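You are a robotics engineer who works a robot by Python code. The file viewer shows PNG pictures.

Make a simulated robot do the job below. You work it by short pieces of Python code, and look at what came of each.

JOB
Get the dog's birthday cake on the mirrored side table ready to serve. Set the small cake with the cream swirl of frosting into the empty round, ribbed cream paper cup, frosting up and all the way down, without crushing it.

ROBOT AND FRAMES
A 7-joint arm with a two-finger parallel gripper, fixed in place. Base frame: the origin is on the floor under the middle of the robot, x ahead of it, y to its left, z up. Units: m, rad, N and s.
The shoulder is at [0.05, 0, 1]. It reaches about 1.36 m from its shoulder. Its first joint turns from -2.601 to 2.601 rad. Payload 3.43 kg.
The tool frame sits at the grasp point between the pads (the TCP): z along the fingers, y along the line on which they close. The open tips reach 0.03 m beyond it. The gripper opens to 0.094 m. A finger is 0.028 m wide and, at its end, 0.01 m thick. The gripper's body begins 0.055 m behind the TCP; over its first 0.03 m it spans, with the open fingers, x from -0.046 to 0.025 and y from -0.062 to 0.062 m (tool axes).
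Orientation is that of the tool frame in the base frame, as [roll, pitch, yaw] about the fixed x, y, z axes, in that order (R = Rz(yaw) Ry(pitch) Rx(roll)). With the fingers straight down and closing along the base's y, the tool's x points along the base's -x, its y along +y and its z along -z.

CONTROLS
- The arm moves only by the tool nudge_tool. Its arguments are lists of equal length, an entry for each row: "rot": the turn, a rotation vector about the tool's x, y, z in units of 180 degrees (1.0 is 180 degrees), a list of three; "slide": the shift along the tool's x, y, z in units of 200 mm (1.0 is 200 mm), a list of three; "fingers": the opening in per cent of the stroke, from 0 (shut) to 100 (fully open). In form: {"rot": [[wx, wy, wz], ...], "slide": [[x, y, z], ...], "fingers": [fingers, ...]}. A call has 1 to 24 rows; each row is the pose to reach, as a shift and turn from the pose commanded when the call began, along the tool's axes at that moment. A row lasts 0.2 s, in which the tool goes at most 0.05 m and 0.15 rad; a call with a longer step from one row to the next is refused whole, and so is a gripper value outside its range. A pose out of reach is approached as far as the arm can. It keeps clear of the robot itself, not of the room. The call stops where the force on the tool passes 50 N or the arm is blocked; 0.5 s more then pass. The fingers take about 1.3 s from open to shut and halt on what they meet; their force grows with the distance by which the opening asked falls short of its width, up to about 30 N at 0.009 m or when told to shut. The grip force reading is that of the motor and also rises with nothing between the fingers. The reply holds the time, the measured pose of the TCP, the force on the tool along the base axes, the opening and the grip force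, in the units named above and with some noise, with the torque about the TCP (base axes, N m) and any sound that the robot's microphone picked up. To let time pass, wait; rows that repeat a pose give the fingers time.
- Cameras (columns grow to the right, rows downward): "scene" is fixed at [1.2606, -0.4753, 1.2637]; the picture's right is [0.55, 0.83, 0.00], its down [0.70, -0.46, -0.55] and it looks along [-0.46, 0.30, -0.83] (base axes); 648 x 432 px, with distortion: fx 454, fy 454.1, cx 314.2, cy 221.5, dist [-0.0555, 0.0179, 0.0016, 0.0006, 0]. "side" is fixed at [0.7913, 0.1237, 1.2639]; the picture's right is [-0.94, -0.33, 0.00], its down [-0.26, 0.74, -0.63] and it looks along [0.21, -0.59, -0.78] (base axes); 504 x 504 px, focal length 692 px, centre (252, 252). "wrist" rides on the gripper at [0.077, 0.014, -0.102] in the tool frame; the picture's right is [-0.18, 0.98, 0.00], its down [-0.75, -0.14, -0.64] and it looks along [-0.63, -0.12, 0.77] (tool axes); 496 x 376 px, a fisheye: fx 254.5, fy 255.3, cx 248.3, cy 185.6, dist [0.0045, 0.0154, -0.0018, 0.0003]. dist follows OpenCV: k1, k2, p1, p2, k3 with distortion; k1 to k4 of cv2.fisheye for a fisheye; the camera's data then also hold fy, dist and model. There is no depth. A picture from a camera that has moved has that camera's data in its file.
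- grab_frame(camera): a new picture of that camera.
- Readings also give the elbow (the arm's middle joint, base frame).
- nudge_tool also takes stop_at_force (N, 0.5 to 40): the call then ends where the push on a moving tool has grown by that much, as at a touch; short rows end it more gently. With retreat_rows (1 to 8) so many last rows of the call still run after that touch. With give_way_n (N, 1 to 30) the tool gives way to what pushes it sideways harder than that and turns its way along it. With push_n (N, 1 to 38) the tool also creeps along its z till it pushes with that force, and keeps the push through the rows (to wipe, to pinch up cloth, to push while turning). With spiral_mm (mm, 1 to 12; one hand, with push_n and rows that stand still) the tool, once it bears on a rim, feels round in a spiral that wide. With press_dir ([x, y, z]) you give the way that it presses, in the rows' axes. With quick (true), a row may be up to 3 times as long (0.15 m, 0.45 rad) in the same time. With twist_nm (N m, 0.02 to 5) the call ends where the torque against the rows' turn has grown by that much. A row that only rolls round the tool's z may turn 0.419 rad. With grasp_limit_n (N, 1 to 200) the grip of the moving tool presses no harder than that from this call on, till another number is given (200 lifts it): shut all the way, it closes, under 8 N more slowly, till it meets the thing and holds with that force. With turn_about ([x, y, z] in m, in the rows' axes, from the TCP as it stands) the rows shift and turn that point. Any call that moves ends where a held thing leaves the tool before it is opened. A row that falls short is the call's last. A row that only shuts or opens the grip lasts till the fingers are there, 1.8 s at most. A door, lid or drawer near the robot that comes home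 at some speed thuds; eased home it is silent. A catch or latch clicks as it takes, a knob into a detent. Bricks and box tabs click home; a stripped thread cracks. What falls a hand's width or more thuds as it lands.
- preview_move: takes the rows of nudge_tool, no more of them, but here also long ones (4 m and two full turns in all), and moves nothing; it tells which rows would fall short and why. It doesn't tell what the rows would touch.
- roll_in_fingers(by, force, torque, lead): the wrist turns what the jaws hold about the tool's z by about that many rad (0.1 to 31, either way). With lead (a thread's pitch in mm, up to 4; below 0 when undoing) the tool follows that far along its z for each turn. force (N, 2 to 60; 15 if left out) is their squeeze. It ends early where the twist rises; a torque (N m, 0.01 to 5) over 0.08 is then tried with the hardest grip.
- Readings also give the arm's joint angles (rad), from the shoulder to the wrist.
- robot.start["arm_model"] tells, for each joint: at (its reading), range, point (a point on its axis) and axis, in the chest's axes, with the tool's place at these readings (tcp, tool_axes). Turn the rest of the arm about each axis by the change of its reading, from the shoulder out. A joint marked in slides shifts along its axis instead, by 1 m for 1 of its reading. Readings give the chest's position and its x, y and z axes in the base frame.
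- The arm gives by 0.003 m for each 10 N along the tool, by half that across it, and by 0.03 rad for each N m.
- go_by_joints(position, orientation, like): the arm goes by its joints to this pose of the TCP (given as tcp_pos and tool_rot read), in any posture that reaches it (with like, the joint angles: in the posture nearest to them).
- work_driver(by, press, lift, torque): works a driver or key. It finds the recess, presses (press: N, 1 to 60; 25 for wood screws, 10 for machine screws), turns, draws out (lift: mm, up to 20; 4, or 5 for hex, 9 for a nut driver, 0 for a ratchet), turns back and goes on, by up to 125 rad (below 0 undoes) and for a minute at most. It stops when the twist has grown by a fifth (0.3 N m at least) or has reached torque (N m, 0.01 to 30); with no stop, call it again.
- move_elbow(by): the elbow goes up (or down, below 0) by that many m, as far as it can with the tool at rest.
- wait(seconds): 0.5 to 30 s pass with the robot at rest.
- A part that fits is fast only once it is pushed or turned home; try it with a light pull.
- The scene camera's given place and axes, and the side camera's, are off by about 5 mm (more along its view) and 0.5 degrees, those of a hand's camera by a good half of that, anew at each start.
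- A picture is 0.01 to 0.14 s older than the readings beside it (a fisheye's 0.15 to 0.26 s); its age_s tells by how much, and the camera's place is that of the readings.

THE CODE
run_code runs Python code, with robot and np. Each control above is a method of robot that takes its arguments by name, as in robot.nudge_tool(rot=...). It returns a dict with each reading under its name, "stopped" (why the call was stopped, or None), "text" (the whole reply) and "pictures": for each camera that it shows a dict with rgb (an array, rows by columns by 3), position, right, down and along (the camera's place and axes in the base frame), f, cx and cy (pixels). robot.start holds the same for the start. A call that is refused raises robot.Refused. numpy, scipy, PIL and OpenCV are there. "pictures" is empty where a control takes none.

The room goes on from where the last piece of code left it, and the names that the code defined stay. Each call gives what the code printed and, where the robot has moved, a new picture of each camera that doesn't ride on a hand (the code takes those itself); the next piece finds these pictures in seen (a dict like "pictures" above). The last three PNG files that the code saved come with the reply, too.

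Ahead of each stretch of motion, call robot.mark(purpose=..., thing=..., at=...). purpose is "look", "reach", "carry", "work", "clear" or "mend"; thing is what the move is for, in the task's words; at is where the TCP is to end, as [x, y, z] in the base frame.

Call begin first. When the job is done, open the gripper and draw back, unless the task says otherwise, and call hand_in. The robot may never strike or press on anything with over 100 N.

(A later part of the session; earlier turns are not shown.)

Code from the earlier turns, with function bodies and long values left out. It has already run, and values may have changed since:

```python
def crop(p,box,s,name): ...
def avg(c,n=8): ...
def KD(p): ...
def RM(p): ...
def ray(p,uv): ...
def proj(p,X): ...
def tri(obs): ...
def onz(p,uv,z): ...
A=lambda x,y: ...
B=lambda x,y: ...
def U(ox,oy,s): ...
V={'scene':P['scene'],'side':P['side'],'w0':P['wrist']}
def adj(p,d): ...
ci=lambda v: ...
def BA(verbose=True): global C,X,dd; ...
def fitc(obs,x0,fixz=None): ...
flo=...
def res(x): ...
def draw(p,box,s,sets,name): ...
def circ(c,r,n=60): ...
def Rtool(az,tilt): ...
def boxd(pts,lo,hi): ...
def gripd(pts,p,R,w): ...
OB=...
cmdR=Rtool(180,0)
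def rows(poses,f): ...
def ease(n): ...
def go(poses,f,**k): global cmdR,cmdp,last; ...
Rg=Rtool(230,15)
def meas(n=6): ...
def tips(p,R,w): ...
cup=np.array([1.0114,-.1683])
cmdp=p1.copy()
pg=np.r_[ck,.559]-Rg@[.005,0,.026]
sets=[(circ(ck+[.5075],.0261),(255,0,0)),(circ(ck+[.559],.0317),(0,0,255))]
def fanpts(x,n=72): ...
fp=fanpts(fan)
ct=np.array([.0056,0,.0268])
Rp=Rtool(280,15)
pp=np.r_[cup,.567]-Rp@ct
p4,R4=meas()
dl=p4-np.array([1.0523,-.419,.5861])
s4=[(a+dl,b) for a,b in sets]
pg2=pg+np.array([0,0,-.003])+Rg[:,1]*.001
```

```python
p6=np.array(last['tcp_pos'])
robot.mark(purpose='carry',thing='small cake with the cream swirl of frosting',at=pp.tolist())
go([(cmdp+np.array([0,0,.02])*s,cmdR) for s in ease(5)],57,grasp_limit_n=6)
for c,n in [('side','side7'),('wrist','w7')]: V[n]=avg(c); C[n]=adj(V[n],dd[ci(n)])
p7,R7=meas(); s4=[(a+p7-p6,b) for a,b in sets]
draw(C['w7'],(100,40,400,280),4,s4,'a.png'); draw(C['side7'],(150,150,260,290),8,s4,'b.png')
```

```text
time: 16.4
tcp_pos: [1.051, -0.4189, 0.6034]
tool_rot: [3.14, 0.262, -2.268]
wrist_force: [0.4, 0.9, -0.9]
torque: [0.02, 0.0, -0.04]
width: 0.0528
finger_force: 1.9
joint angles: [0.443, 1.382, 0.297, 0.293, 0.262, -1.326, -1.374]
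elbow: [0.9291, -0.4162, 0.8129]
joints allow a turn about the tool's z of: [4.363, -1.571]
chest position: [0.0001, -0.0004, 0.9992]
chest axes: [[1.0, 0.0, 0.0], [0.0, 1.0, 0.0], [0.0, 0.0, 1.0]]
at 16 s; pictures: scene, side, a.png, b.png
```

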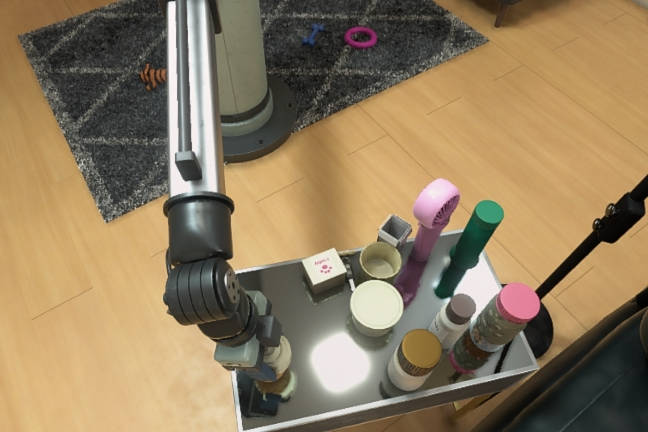

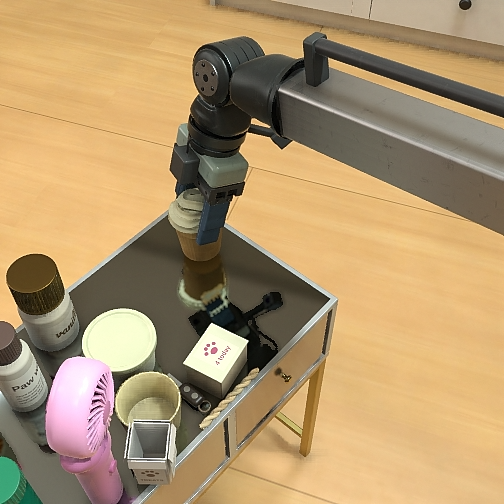

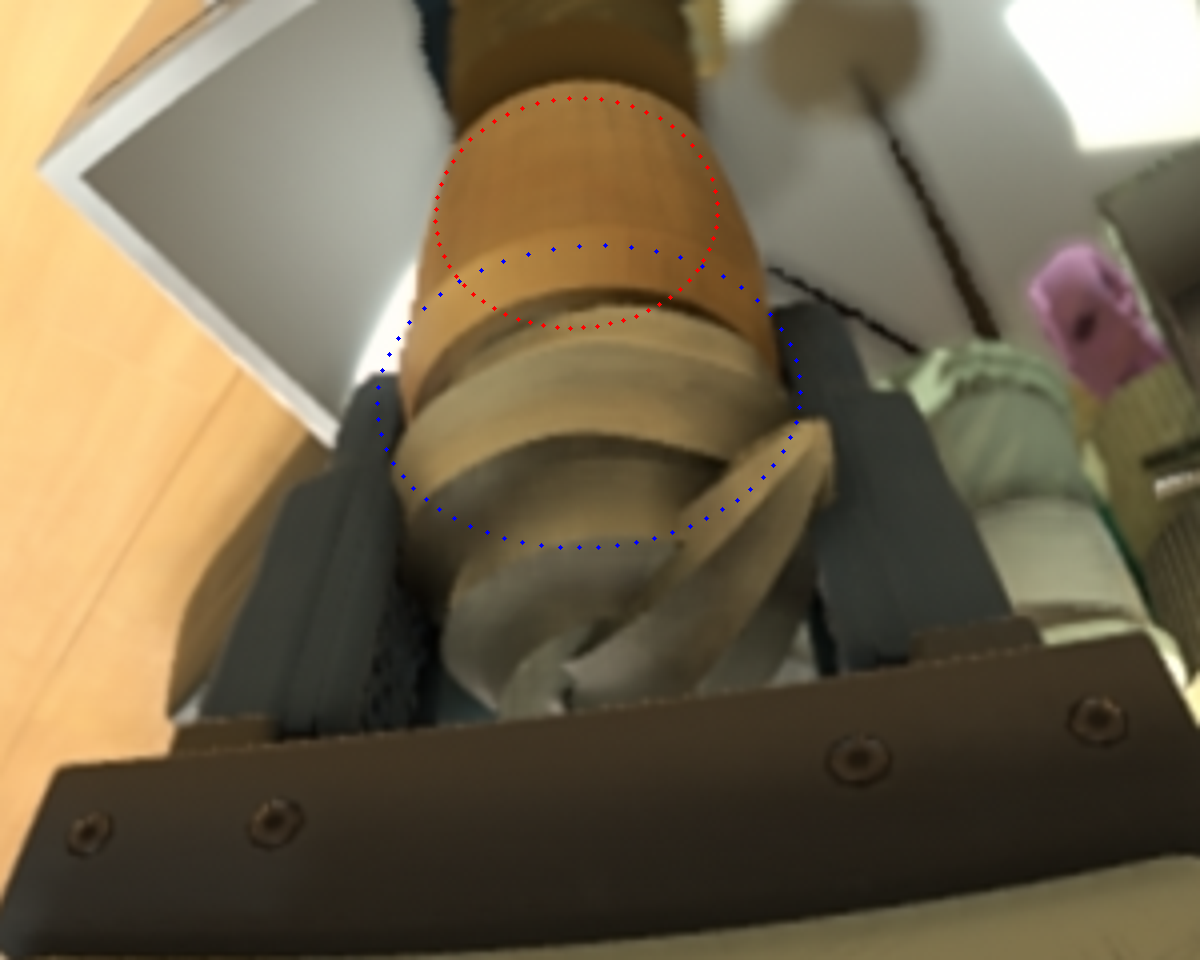

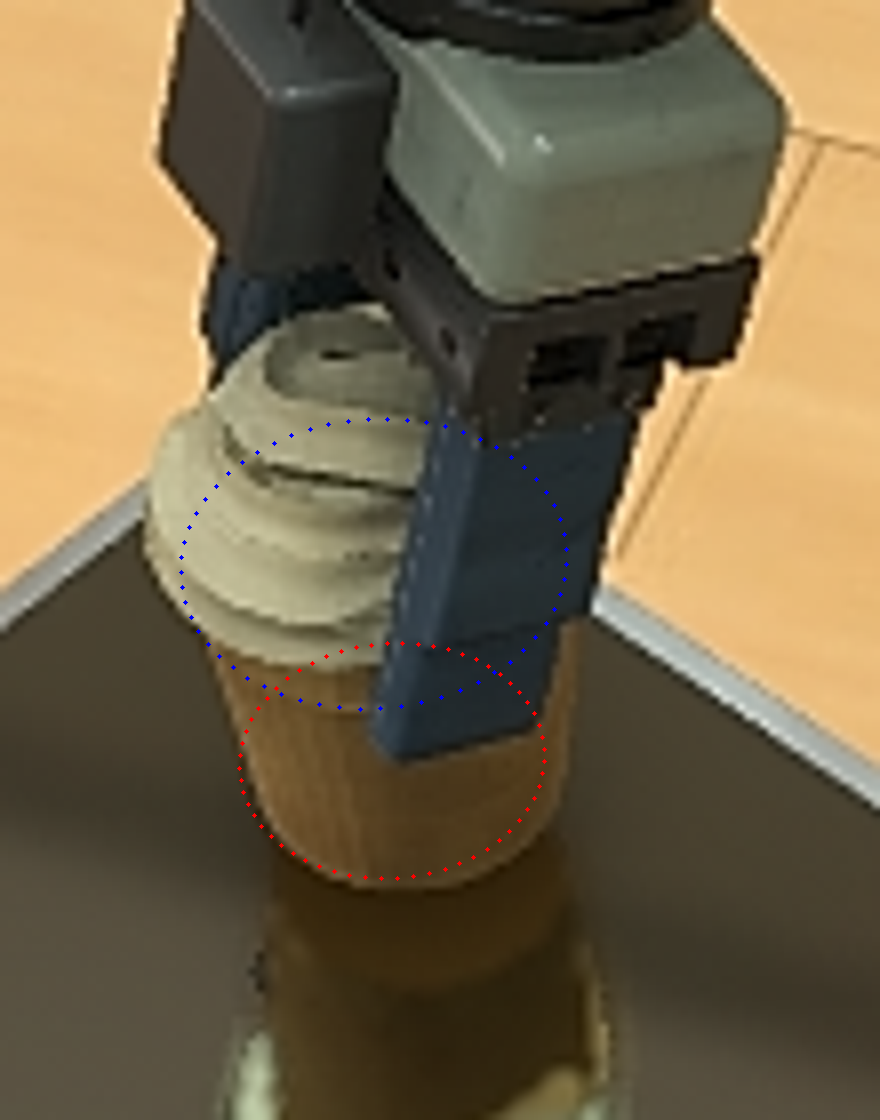

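```python
ct=np.array([.0052,0,.025])
AZ=274; hz=np.array([np.cos(np.radians(280)),np.sin(np.radians(280)),0])
c0=cmdp+cmdR@ct; c3=np.r_[cup,.628]+hz*.008
c1=c0+[0,0,.085]; c2=c3+[0,-.06,.03]
def bez(a,b,c,d,s): return (1-s)**3*a+3*s*(1-s)**2*b+3*s*s*(1-s)*c+s**3*d
path=[]
for s in ease(18):
    R=Rtool(230+(AZ-230)*s,15+3*s); c=bez(c0,c1,c2,c3,s); path.append((c-R@ct,R))
    print(c,'base z %.3f'%(c[2]-.053),'to tub %.3f'%np.hypot(*(c-X['lid'])[:2]),gripd(fp,c-R@ct,R,.054))
st=np.linalg.norm(np.diff([p for p,R in path],axis=0),axis=1).max(); print(st)
assert min(gripd(fp,p,R,.054)[1] for p,R in path)>.02 and st<.05
go(path,57)
for c,n in [('scene','scene8'),('side','side8'),('wrist','w8')]: V[n]=avg(c,4); C[n]=adj(V[n],dd[ci(n)])
def model():
    p,R=meas(); Q=R@Rg.T; c=p+R@ct
    return [(circ([0,0,-.0515],.0261)@Q.T+c,(255,0,0)),(circ([0,0,0],.0317)@Q.T+c,(0,0,255)),(circ(np.r_[cup,.5606],.0356),(0,200,0))]
m=model()
draw(C['w8'],(100,0,400,280),4,m,'a.png'); draw(C['side8'],(80,300,220,480),6,m,'b.png'); draw(C['scene8'],(330,180,460,310),8,m,'c.png')
```

```text
[ 1.0519 -0.4185  0.5792] base z 0.526 to tub 0.193 ('body', np.float64(0.2371))
[ 1.0518 -0.4179  0.5853] base z 0.532 to tub 0.193 ('body', np.float64(0.2371))
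[ 1.0513 -0.4156  0.5944] base z 0.541 to tub 0.190 ('body', np.float64(0.2361))
[ 1.0502 -0.4104  0.605 ] base z 0.552 to tub 0.185 ('body', np.float64(0.2331))
[ 1.0483 -0.4011  0.6159] base z 0.563 to tub 0.176 ('body', np.float64(0.2272))
[ 1.0454 -0.387   0.6262] base z 0.573 to tub 0.163 ('body', np.float64(0.2177))
[ 1.0416 -0.3683  0.6349] base z 0.582 to tub 0.145 ('body', np.float64(0.2046))
[ 1.0372 -0.3455  0.6414] base z 0.588 to tub 0.125 ('f+', np.float64(0.1833))
[ 1.0324 -0.3198  0.6456] base z 0.593 to tub 0.102 ('f+', np.float64(0.1604))
[ 1.0275 -0.293   0.6474] base z 0.594 to tub 0.081 ('f+', np.float64(0.1372))
[ 1.0231 -0.2666  0.647 ] base z 0.594 to tub 0.065 ('blk', np.float64(0.1137))
[ 1.0193 -0.2422  0.645 ] base z 0.592 to tub 0.057 ('blk', np.float64(0.0922))
[ 1.0164 -0.2211  0.6418] base z 0.589 to tub 0.058 ('blk', np.float64(0.0724))
[ 1.0145 -0.2041  0.638 ] base z 0.585 to tub 0.064 ('blk', np.float64(0.0556))
[ 1.0134 -0.1914  0.6342] base z 0.581 to tub 0.071 ('blk', np.float64(0.0425))
[ 1.0129 -0.1828  0.631 ] base z 0.578 to tub 0.076 ('blk', np.float64(0.0332))
[ 1.0128 -0.1778  0.6288] base z 0.576 to tub 0.079 ('blk', np.float64(0.0276))
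[ 1.0128 -0.1762  0.628 ] base z 0.575 to tub 0.080 ('blk', np.float64(0.0257))
0.027205204614253766
time: 20.1
tcp_pos: [1.0136, -0.1786, 0.6547]
tool_rot: [3.141, 0.312, -1.502]
wrist_force: [-0.2, 0.4, -1.1]
torque: [-0.02, 0.0, -0.01]
width: 0.0528
finger_force: 1.9
joint angles: [0.243, 1.415, 0.255, 0.253, 0.297, -1.517, -1.915]
elbow: [0.9202, -0.2145, 0.8596]
joints allow a turn about the tool's z of: [4.887, -1.047]
chest position: [0.0001, -0.0004, 0.9992]
chest axes: [[1.0, 0.0, 0.0], [0.0, 1.0, 0.0], [0.0, 0.0, 1.0]]
at 20 s; pictures: scene, side, a.png, b.png, c.png
```

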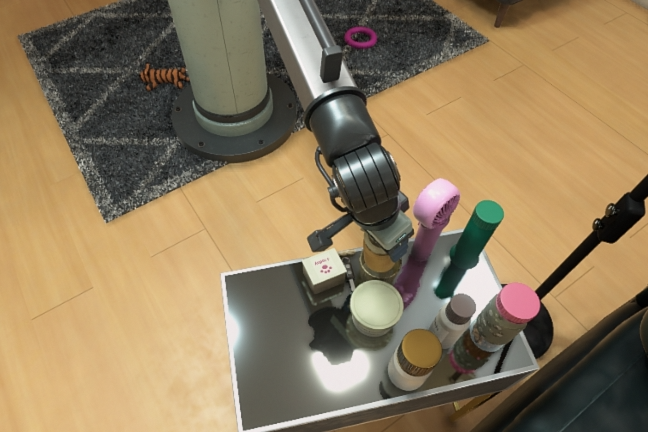

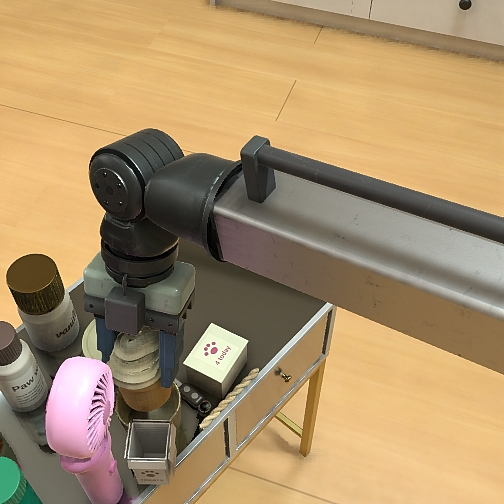

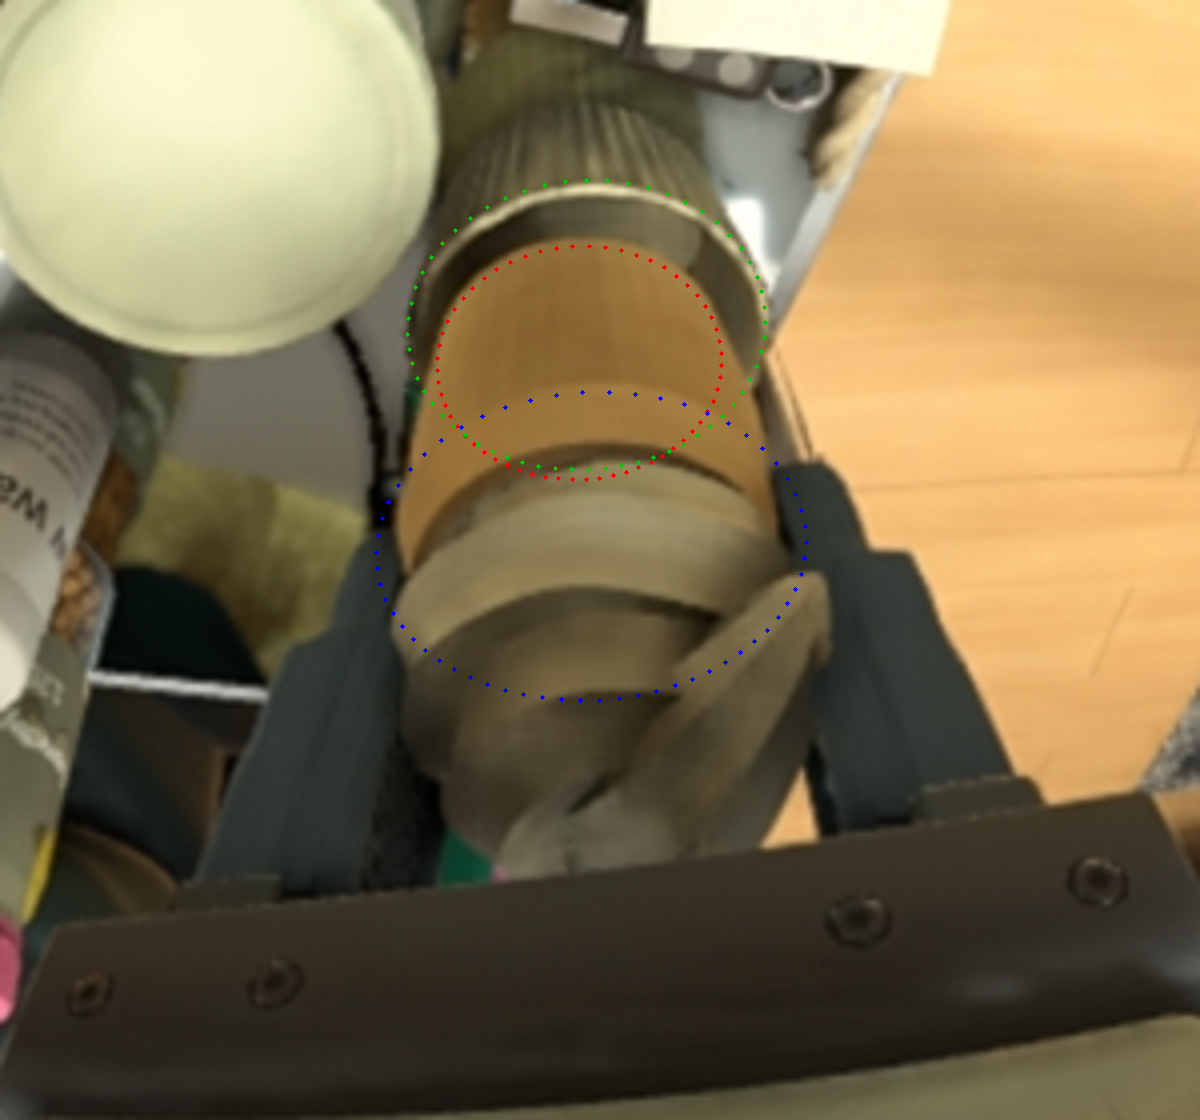

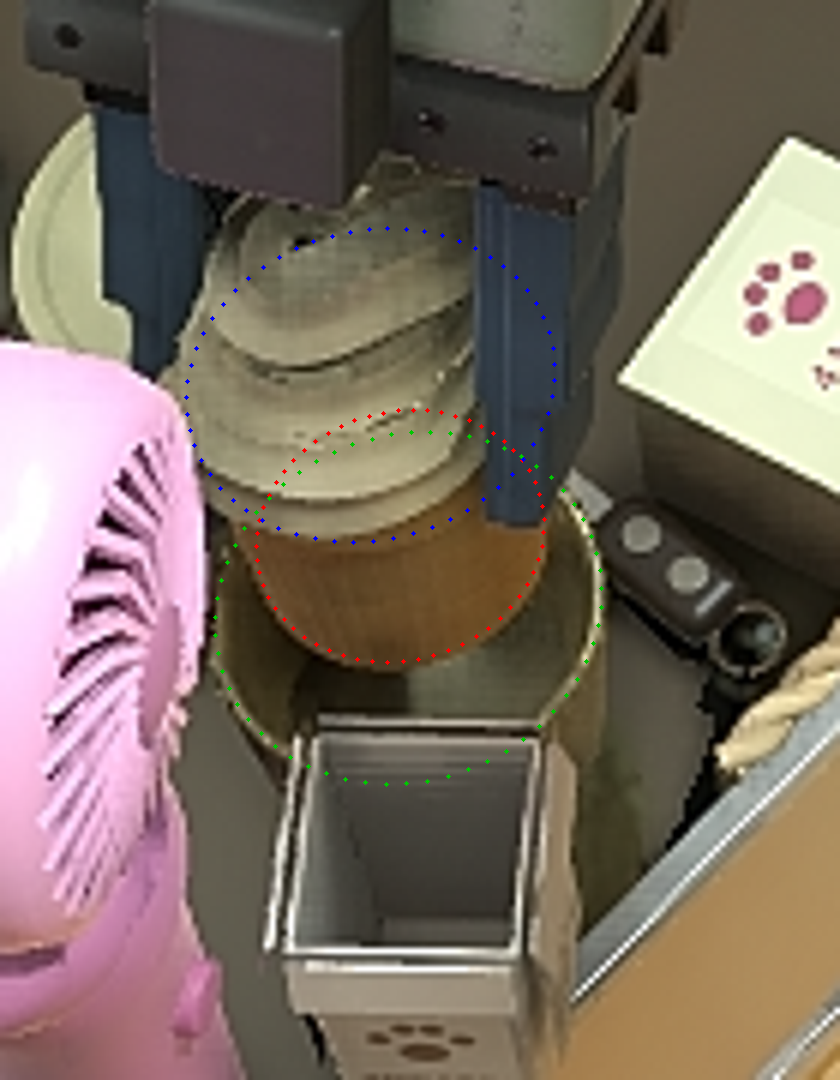

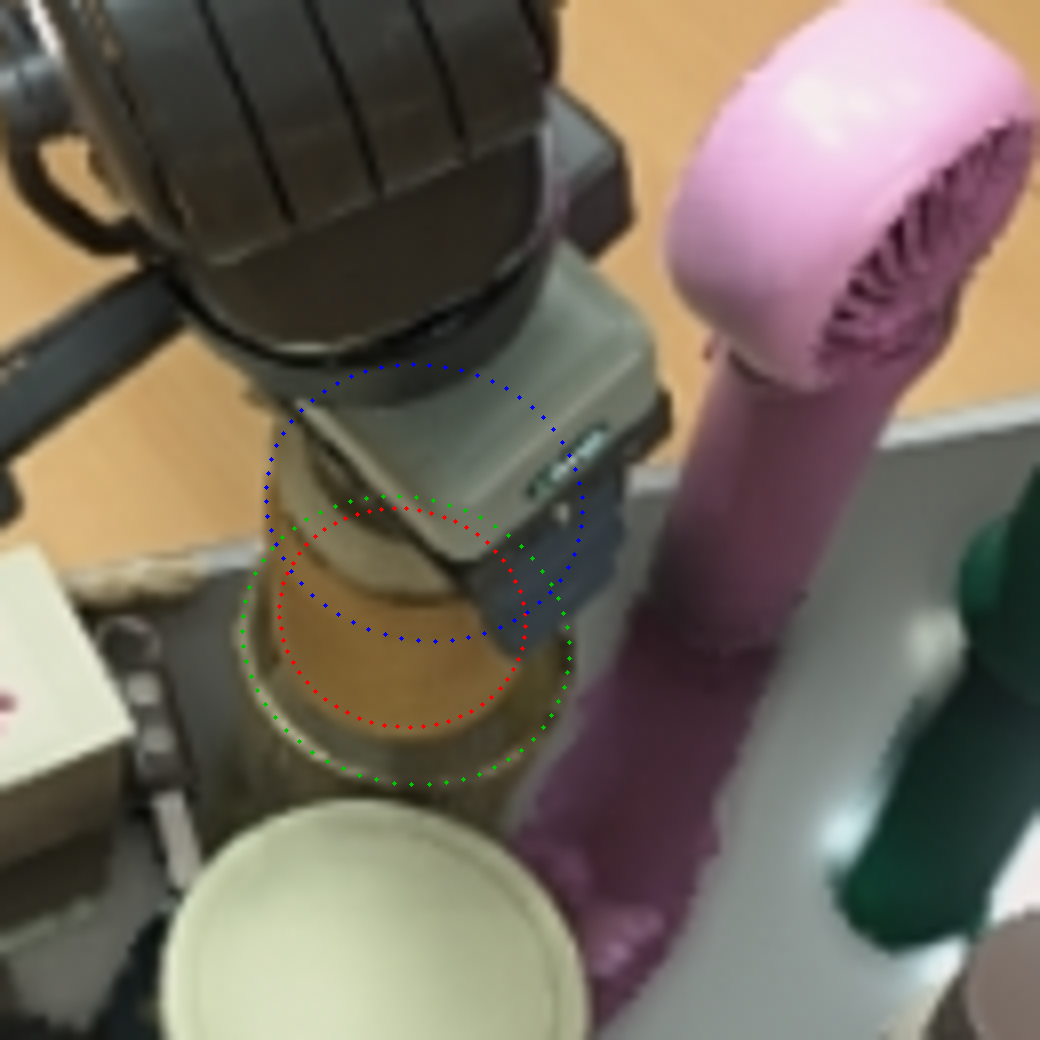

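```python
c0=cmdp+cmdR@ct; c3=np.r_[cup,.5695]+hz*.0015+[-.0005,0,0]
path=[]
for s in ease(10):
    R=Rtool(AZ,18-2*s**4); c=c0+(c3-c0)*s; path.append((c-R@ct,R))
print([[gripd(OB[k],p,R,.054)[1].item() for p,R in path] for k in ['fan','treat','tub']])
robot.mark(purpose='carry',thing='small cake into the ribbed cream paper cup',at=path[-1][0].tolist())
go(path,57,stop_at_force=3)
for c,n in [('scene','scene9'),('side','side9'),('wrist','w9')]: V[n]=avg(c,4); C[n]=adj(V[n],dd[ci(n)])
m=model()
draw(C['w9'],(100,0,400,280),4,m[2:],'a.png'); draw(C['side9'],(80,320,220,500),6,m[2:],'b.png'); draw(C['scene9'],(330,180,460,310),8,m[2:],'c.png')
```

```text
[[0.0248, 0.0224, 0.0193, 0.0163, 0.0139, 0.0127, 0.0125, 0.0128, 0.0129, 0.0128], [0.0437, 0.0393, 0.0328, 0.025, 0.0167, 0.0092, 0.0064, 0.0077, 0.0084, 0.0087], [0.053, 0.0487, 0.0424, 0.0349, 0.0271, 0.0201, 0.0152, 0.0134, 0.0127, 0.0124]]
time: 23.3
tcp_pos: [1.0107, -0.1705, 0.5962]
tool_rot: [3.139, 0.283, -1.501]
wrist_force: [-0.3, 0.0, -0.8]
torque: [0.0, 0.01, -0.01]
width: 0.0528
finger_force: 2.0
joint angles: [0.23, 1.36, 0.258, 0.257, 0.271, -1.454, -1.916]
elbow: [0.92, -0.2045, 0.8133]
joints allow a turn about the tool's z of: [4.887, -1.047]
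chest position: [0.0001, -0.0004, 0.9992]
chest axes: [[1.0, 0.0, 0.0], [0.0, 1.0, 0.0], [0.0, 0.0, 1.0]]
at 23 s; pictures: scene, side, a.png, b.png, c.png
```

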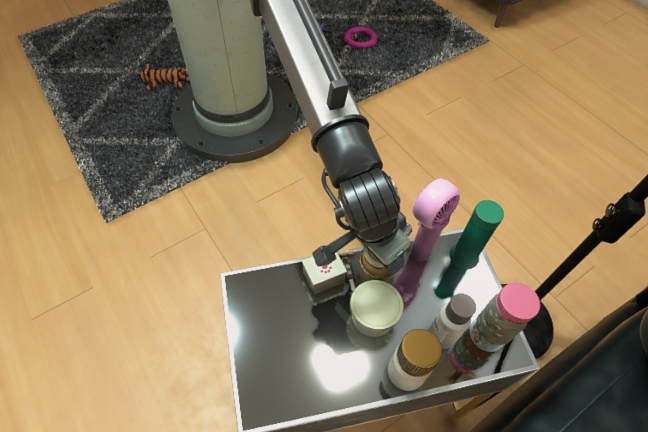

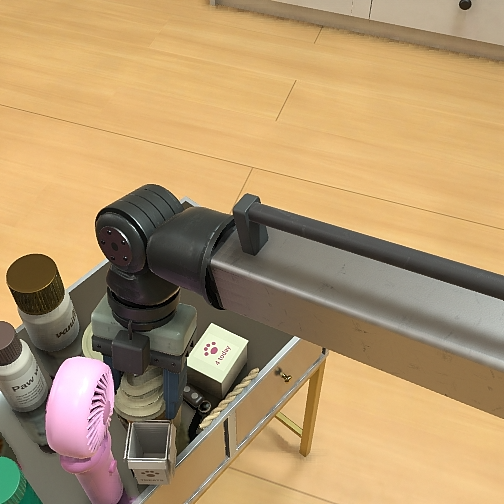

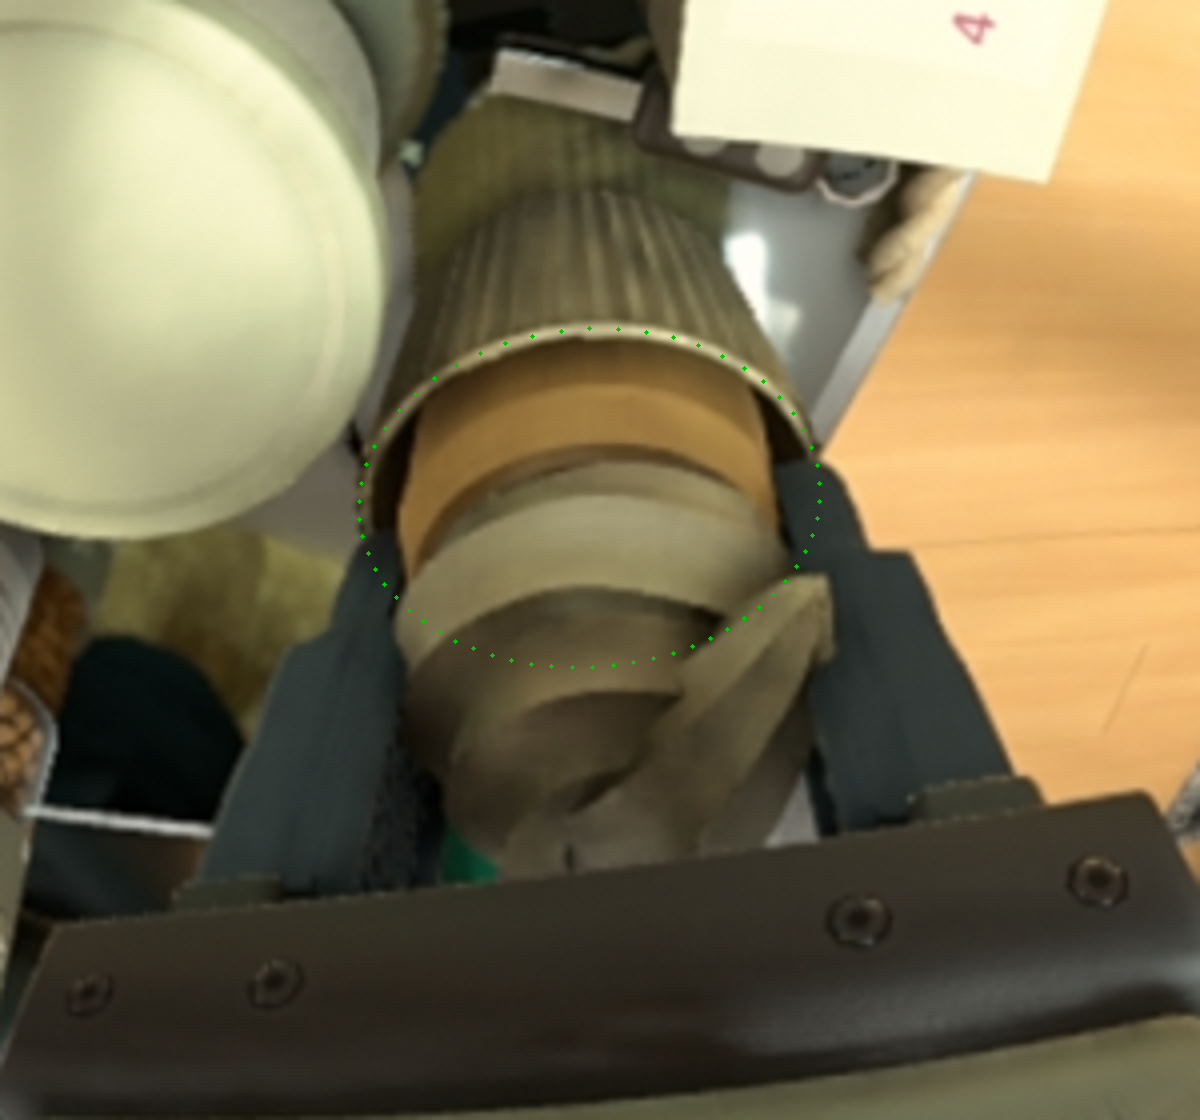

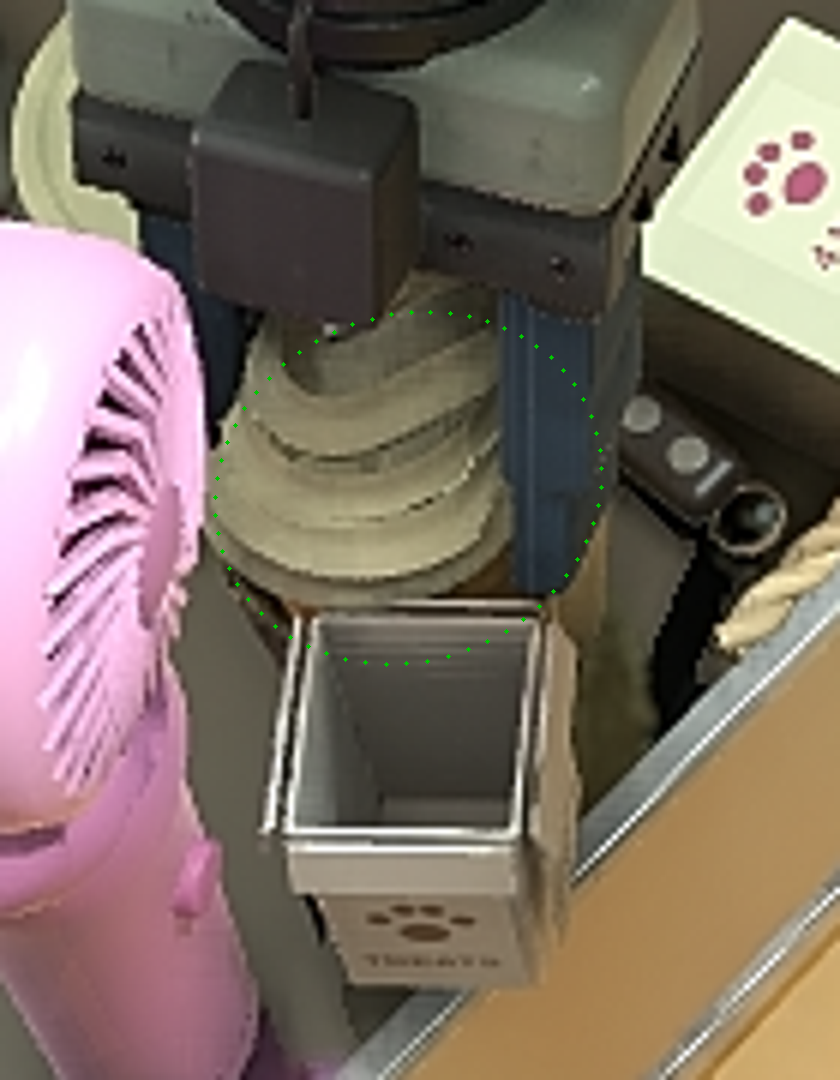

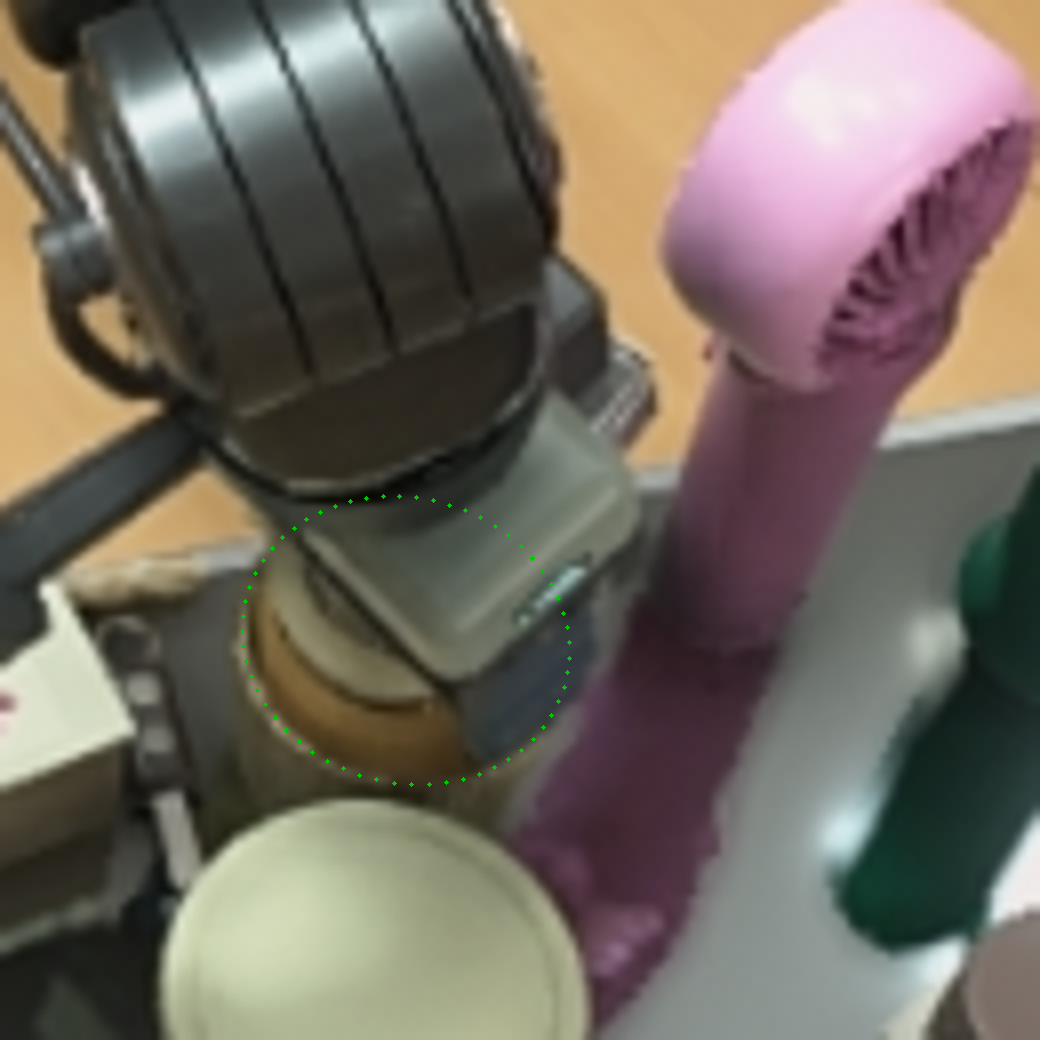

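```python
print({k:gripd(OB[k],cmdp,cmdR,.0755) for k in OB})
pout=cmdp-cmdR[:,2]*.13+np.array([-.02,-.05,0])
robot.mark(purpose='clear',thing='small cake in the ribbed cream paper cup',at=pout.tolist())
go([(cmdp,cmdR)],80)
for c,n in [('scene','scene10'),('side','side10'),('wrist','w10')]: V[n]=avg(c,6); C[n]=adj(V[n],dd[ci(n)])
m=[(circ(np.r_[cup,.5606],.0356),(0,200,0)),(circ(np.r_[cup,.563],.0317),(0,0,255))]
draw(C['w10'],(100,0,400,280),4,m,'a.png'); draw(C['side10'],(80,320,220,500),6,m[:1],'b.png'); draw(C['scene10'],(330,180,460,310),8,m[:1],'c.png')
```

```text
{'fan': ('blk', np.float64(0.0128)), 'tub': ('f-', np.float64(0.0099)), 'treat': ('f+', np.float64(0.0087)), 'gold': ('body', np.float64(0.0724)), 'brown': ('body', np.float64(0.0673))}
time: 24.4
tcp_pos: [1.0108, -0.1704, 0.5967]
tool_rot: [-3.14, 0.277, -1.498]
wrist_force: [0.5, 0.3, 0.0]
mean force: [0.05, 0.1, -0.68]
torque: [0.04, -0.03, 0.01]
width: 0.0756
finger_force: 0.0
joint angles: [0.23, 1.361, 0.258, 0.255, 0.269, -1.449, -1.916]
elbow: [0.92, -0.2028, 0.8093]
joints allow a turn about the tool's z of: [4.887, -1.047]
chest position: [0.0001, -0.0004, 0.9992]
chest axes: [[1.0, 0.0, 0.0], [0.0, 1.0, 0.0], [0.0, 0.0, 1.0]]
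at 24 s; pictures: scene, side, a.png, b.png, c.png
```

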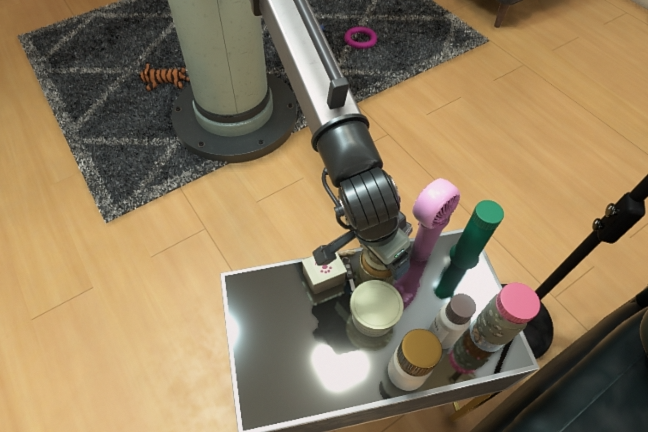

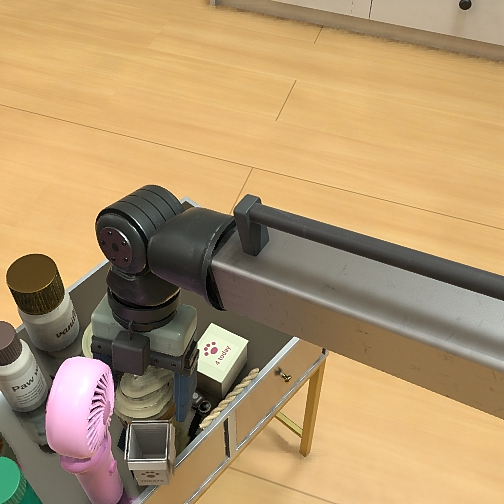

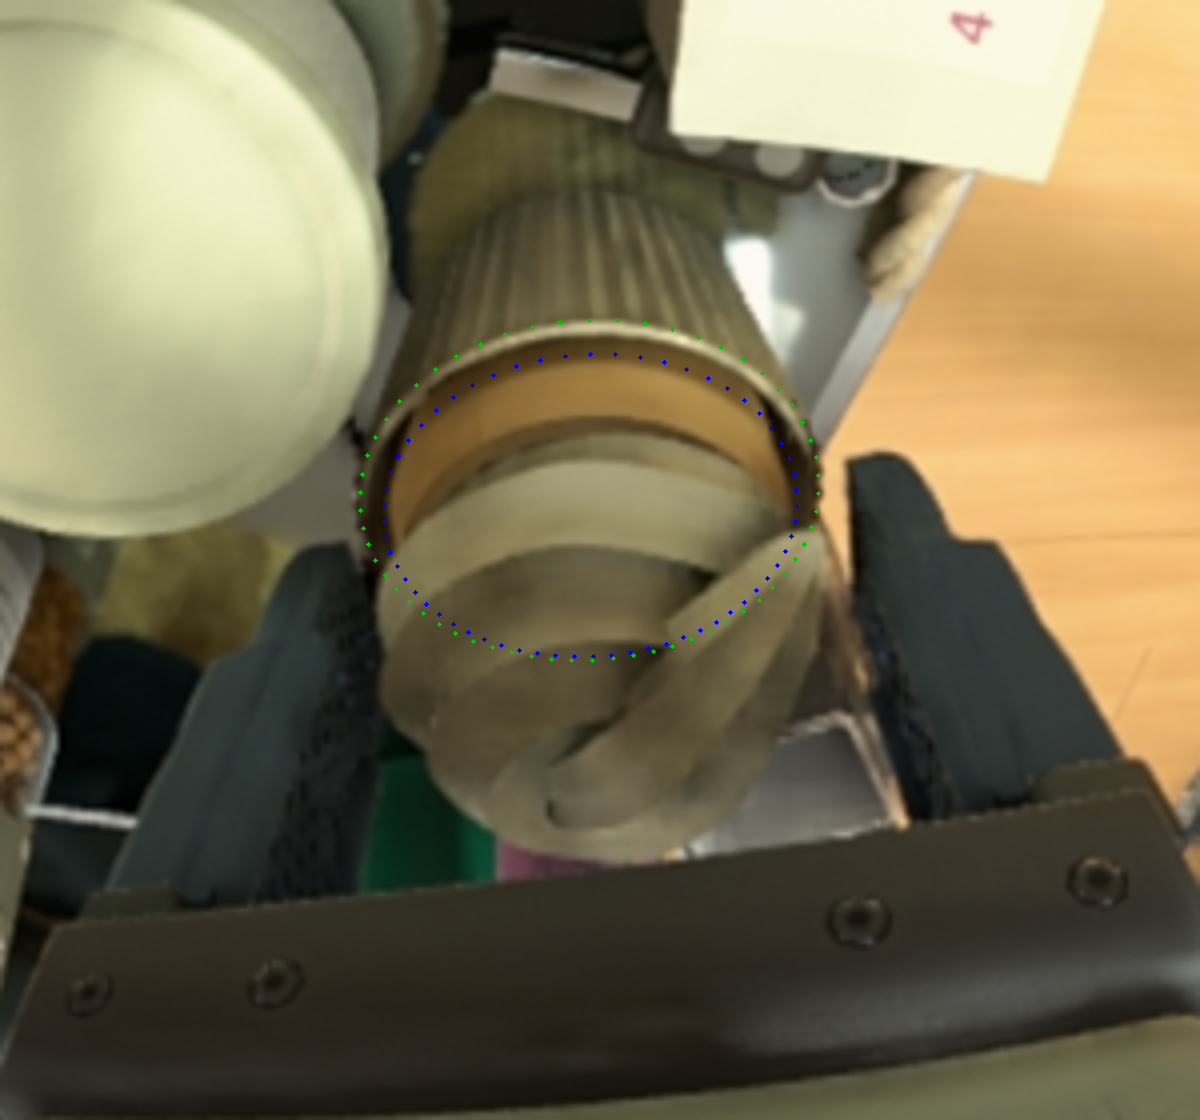

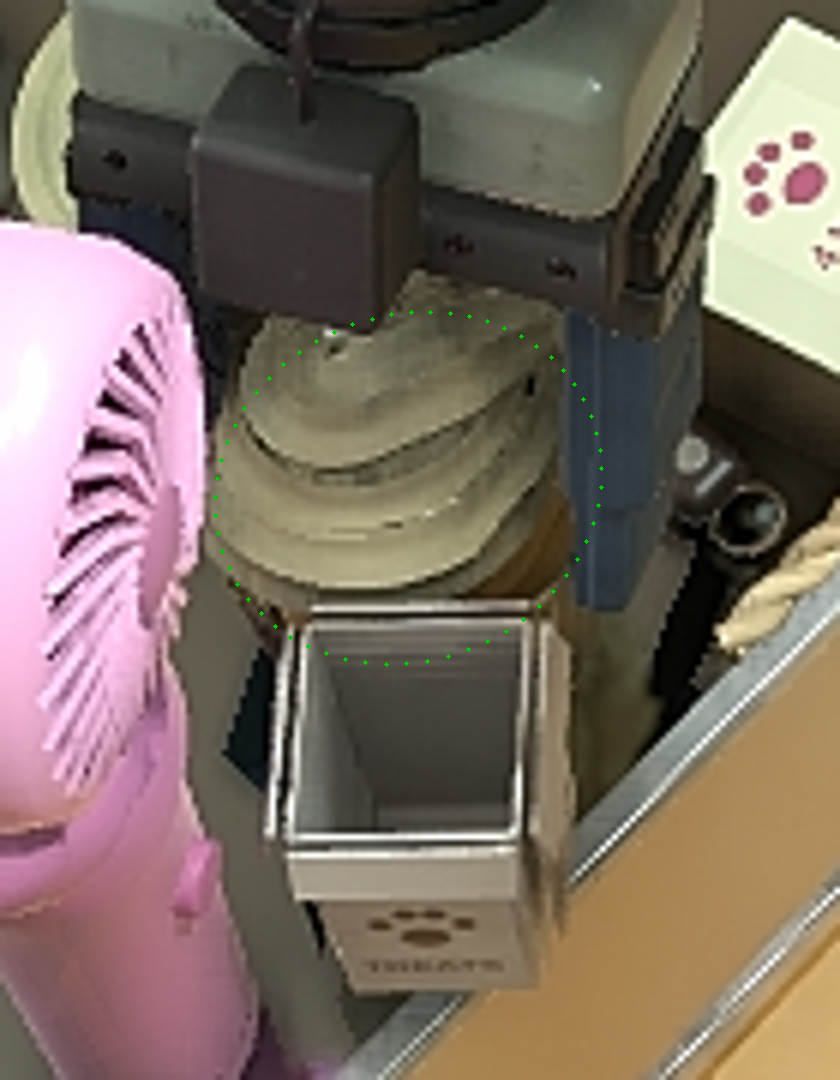

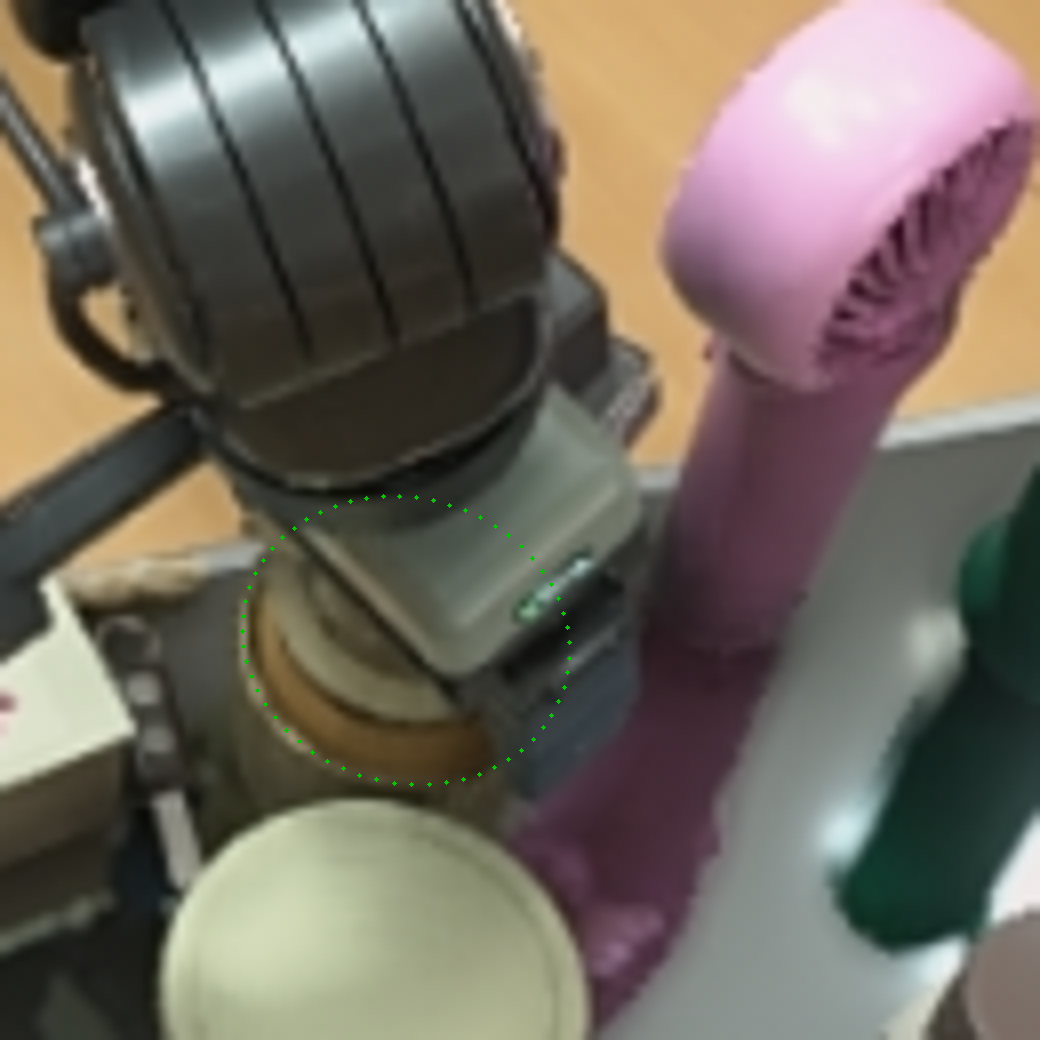

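```python
W=U(100,0,4); D=U(80,320,6); S=U(330,180,8)
sw,e=tri([(C['side10'],D(337,347)),(C['w10'],W(552,807))]); print(sw,e,'rise',sw[2]-X['sw'][2])
ed=[('w10',W(*a)) for a in [(390,505),(415,430),(480,382),(540,363),(610,358),(680,368),(740,395),(785,470)]]+[('scene10',S(*a)) for a in [(262,630),(280,690),(330,735),(400,758)]]
print('sponge edge',fitc(ed,[1.01,-.168,.563,.0317]))
print('table',X['cin'][2],'floor',fitc(flo,[1.01,-.17,.525,.03]))
```

```text
[ 1.0187 -0.1671  0.6108] [array([-0.2, -0.1]), array([ 0.5, -0.2])] rise 0.0054566733250405175
sponge edge (array([ 1.0113, -0.1699,  0.5638,  0.0305]), np.float64(0.0003542913498822595))
table 0.5083924297463676 floor (array([ 1.012 , -0.1683,  0.5129,  0.0288]), np.float64(0.0007326339038166826))
at 24 s; pictures: none, as the robot has not moved
```

```python
from scipy.ndimage import map_coordinates, gaussian_filter
def score(z,r,c):
    t=0
    for v,a0,a1 in [('scene',55,200),('side',-115,35)]:
        im=V[v]['rgb']; g=im[...,2]/(im[...,0]+im[...,1]+1)
        a=np.radians(np.linspace(a0,a1,60))
        def sm(rr):
            uv=proj(C[v],np.c_[c[0]+rr*np.cos(a),c[1]+rr*np.sin(a),0*a+z]); return map_coordinates(im[...,2],[uv[:,1],uv[:,0]],order=3)
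        t+=np.mean(np.log(sm(r-.0009)/sm(r+.0009)))
    return t
from scipy.optimize import minimize
for z in [.508,.5095,.511,.5125,.514,.5155]:
    x0=np.array([.0288-(.5129-z)*.55,1.0117,-.1683])
    o=minimize(lambda x:-score(z,x[0],x[1:]),x0,method='Nelder-Mead',options=dict(initial_simplex=np.vstack([x0,x0+np.eye(3)*.0006]),maxfev=60)); print(z,o.x,round(-o.fun,4))
m=[(circ([1.0117,-.1683,.5129],.0288,40),(255,0,0)),(circ([1.0117,-.1683,.509],.0267,40),(0,0,255))]
draw(C['side'],(100,355,200,455),10,m,'a.png'); draw(C['scene'],(350,235,410,295),16,m,'b.png')
base=[('w10',W(*a)) for a in [(455,250),(500,208),(560,190),(620,190),(680,210),(725,250)]]
print('cup base outside',fitc(base,[1.01,-.168,.5075,.03],.5075))
```

```text
0.508 [ 0.0284  1.0083 -0.1673] 0.2016
0.5095 [ 0.0283  1.0116 -0.166 ] 0.3897
0.511 [ 0.0292  1.0121 -0.168 ] 0.7398
0.5125 [ 0.0284  1.0122 -0.168 ] 0.7464
0.514 [ 0.0277  1.0123 -0.1679] 0.7583
0.5155 [ 0.0269  1.0124 -0.1684] 0.6769
cup base outside (array([ 1.0096, -0.168 ,  0.5075,  0.0307]), np.float64(0.0001942011374127429))
at 24 s; pictures: a.png, b.png
```

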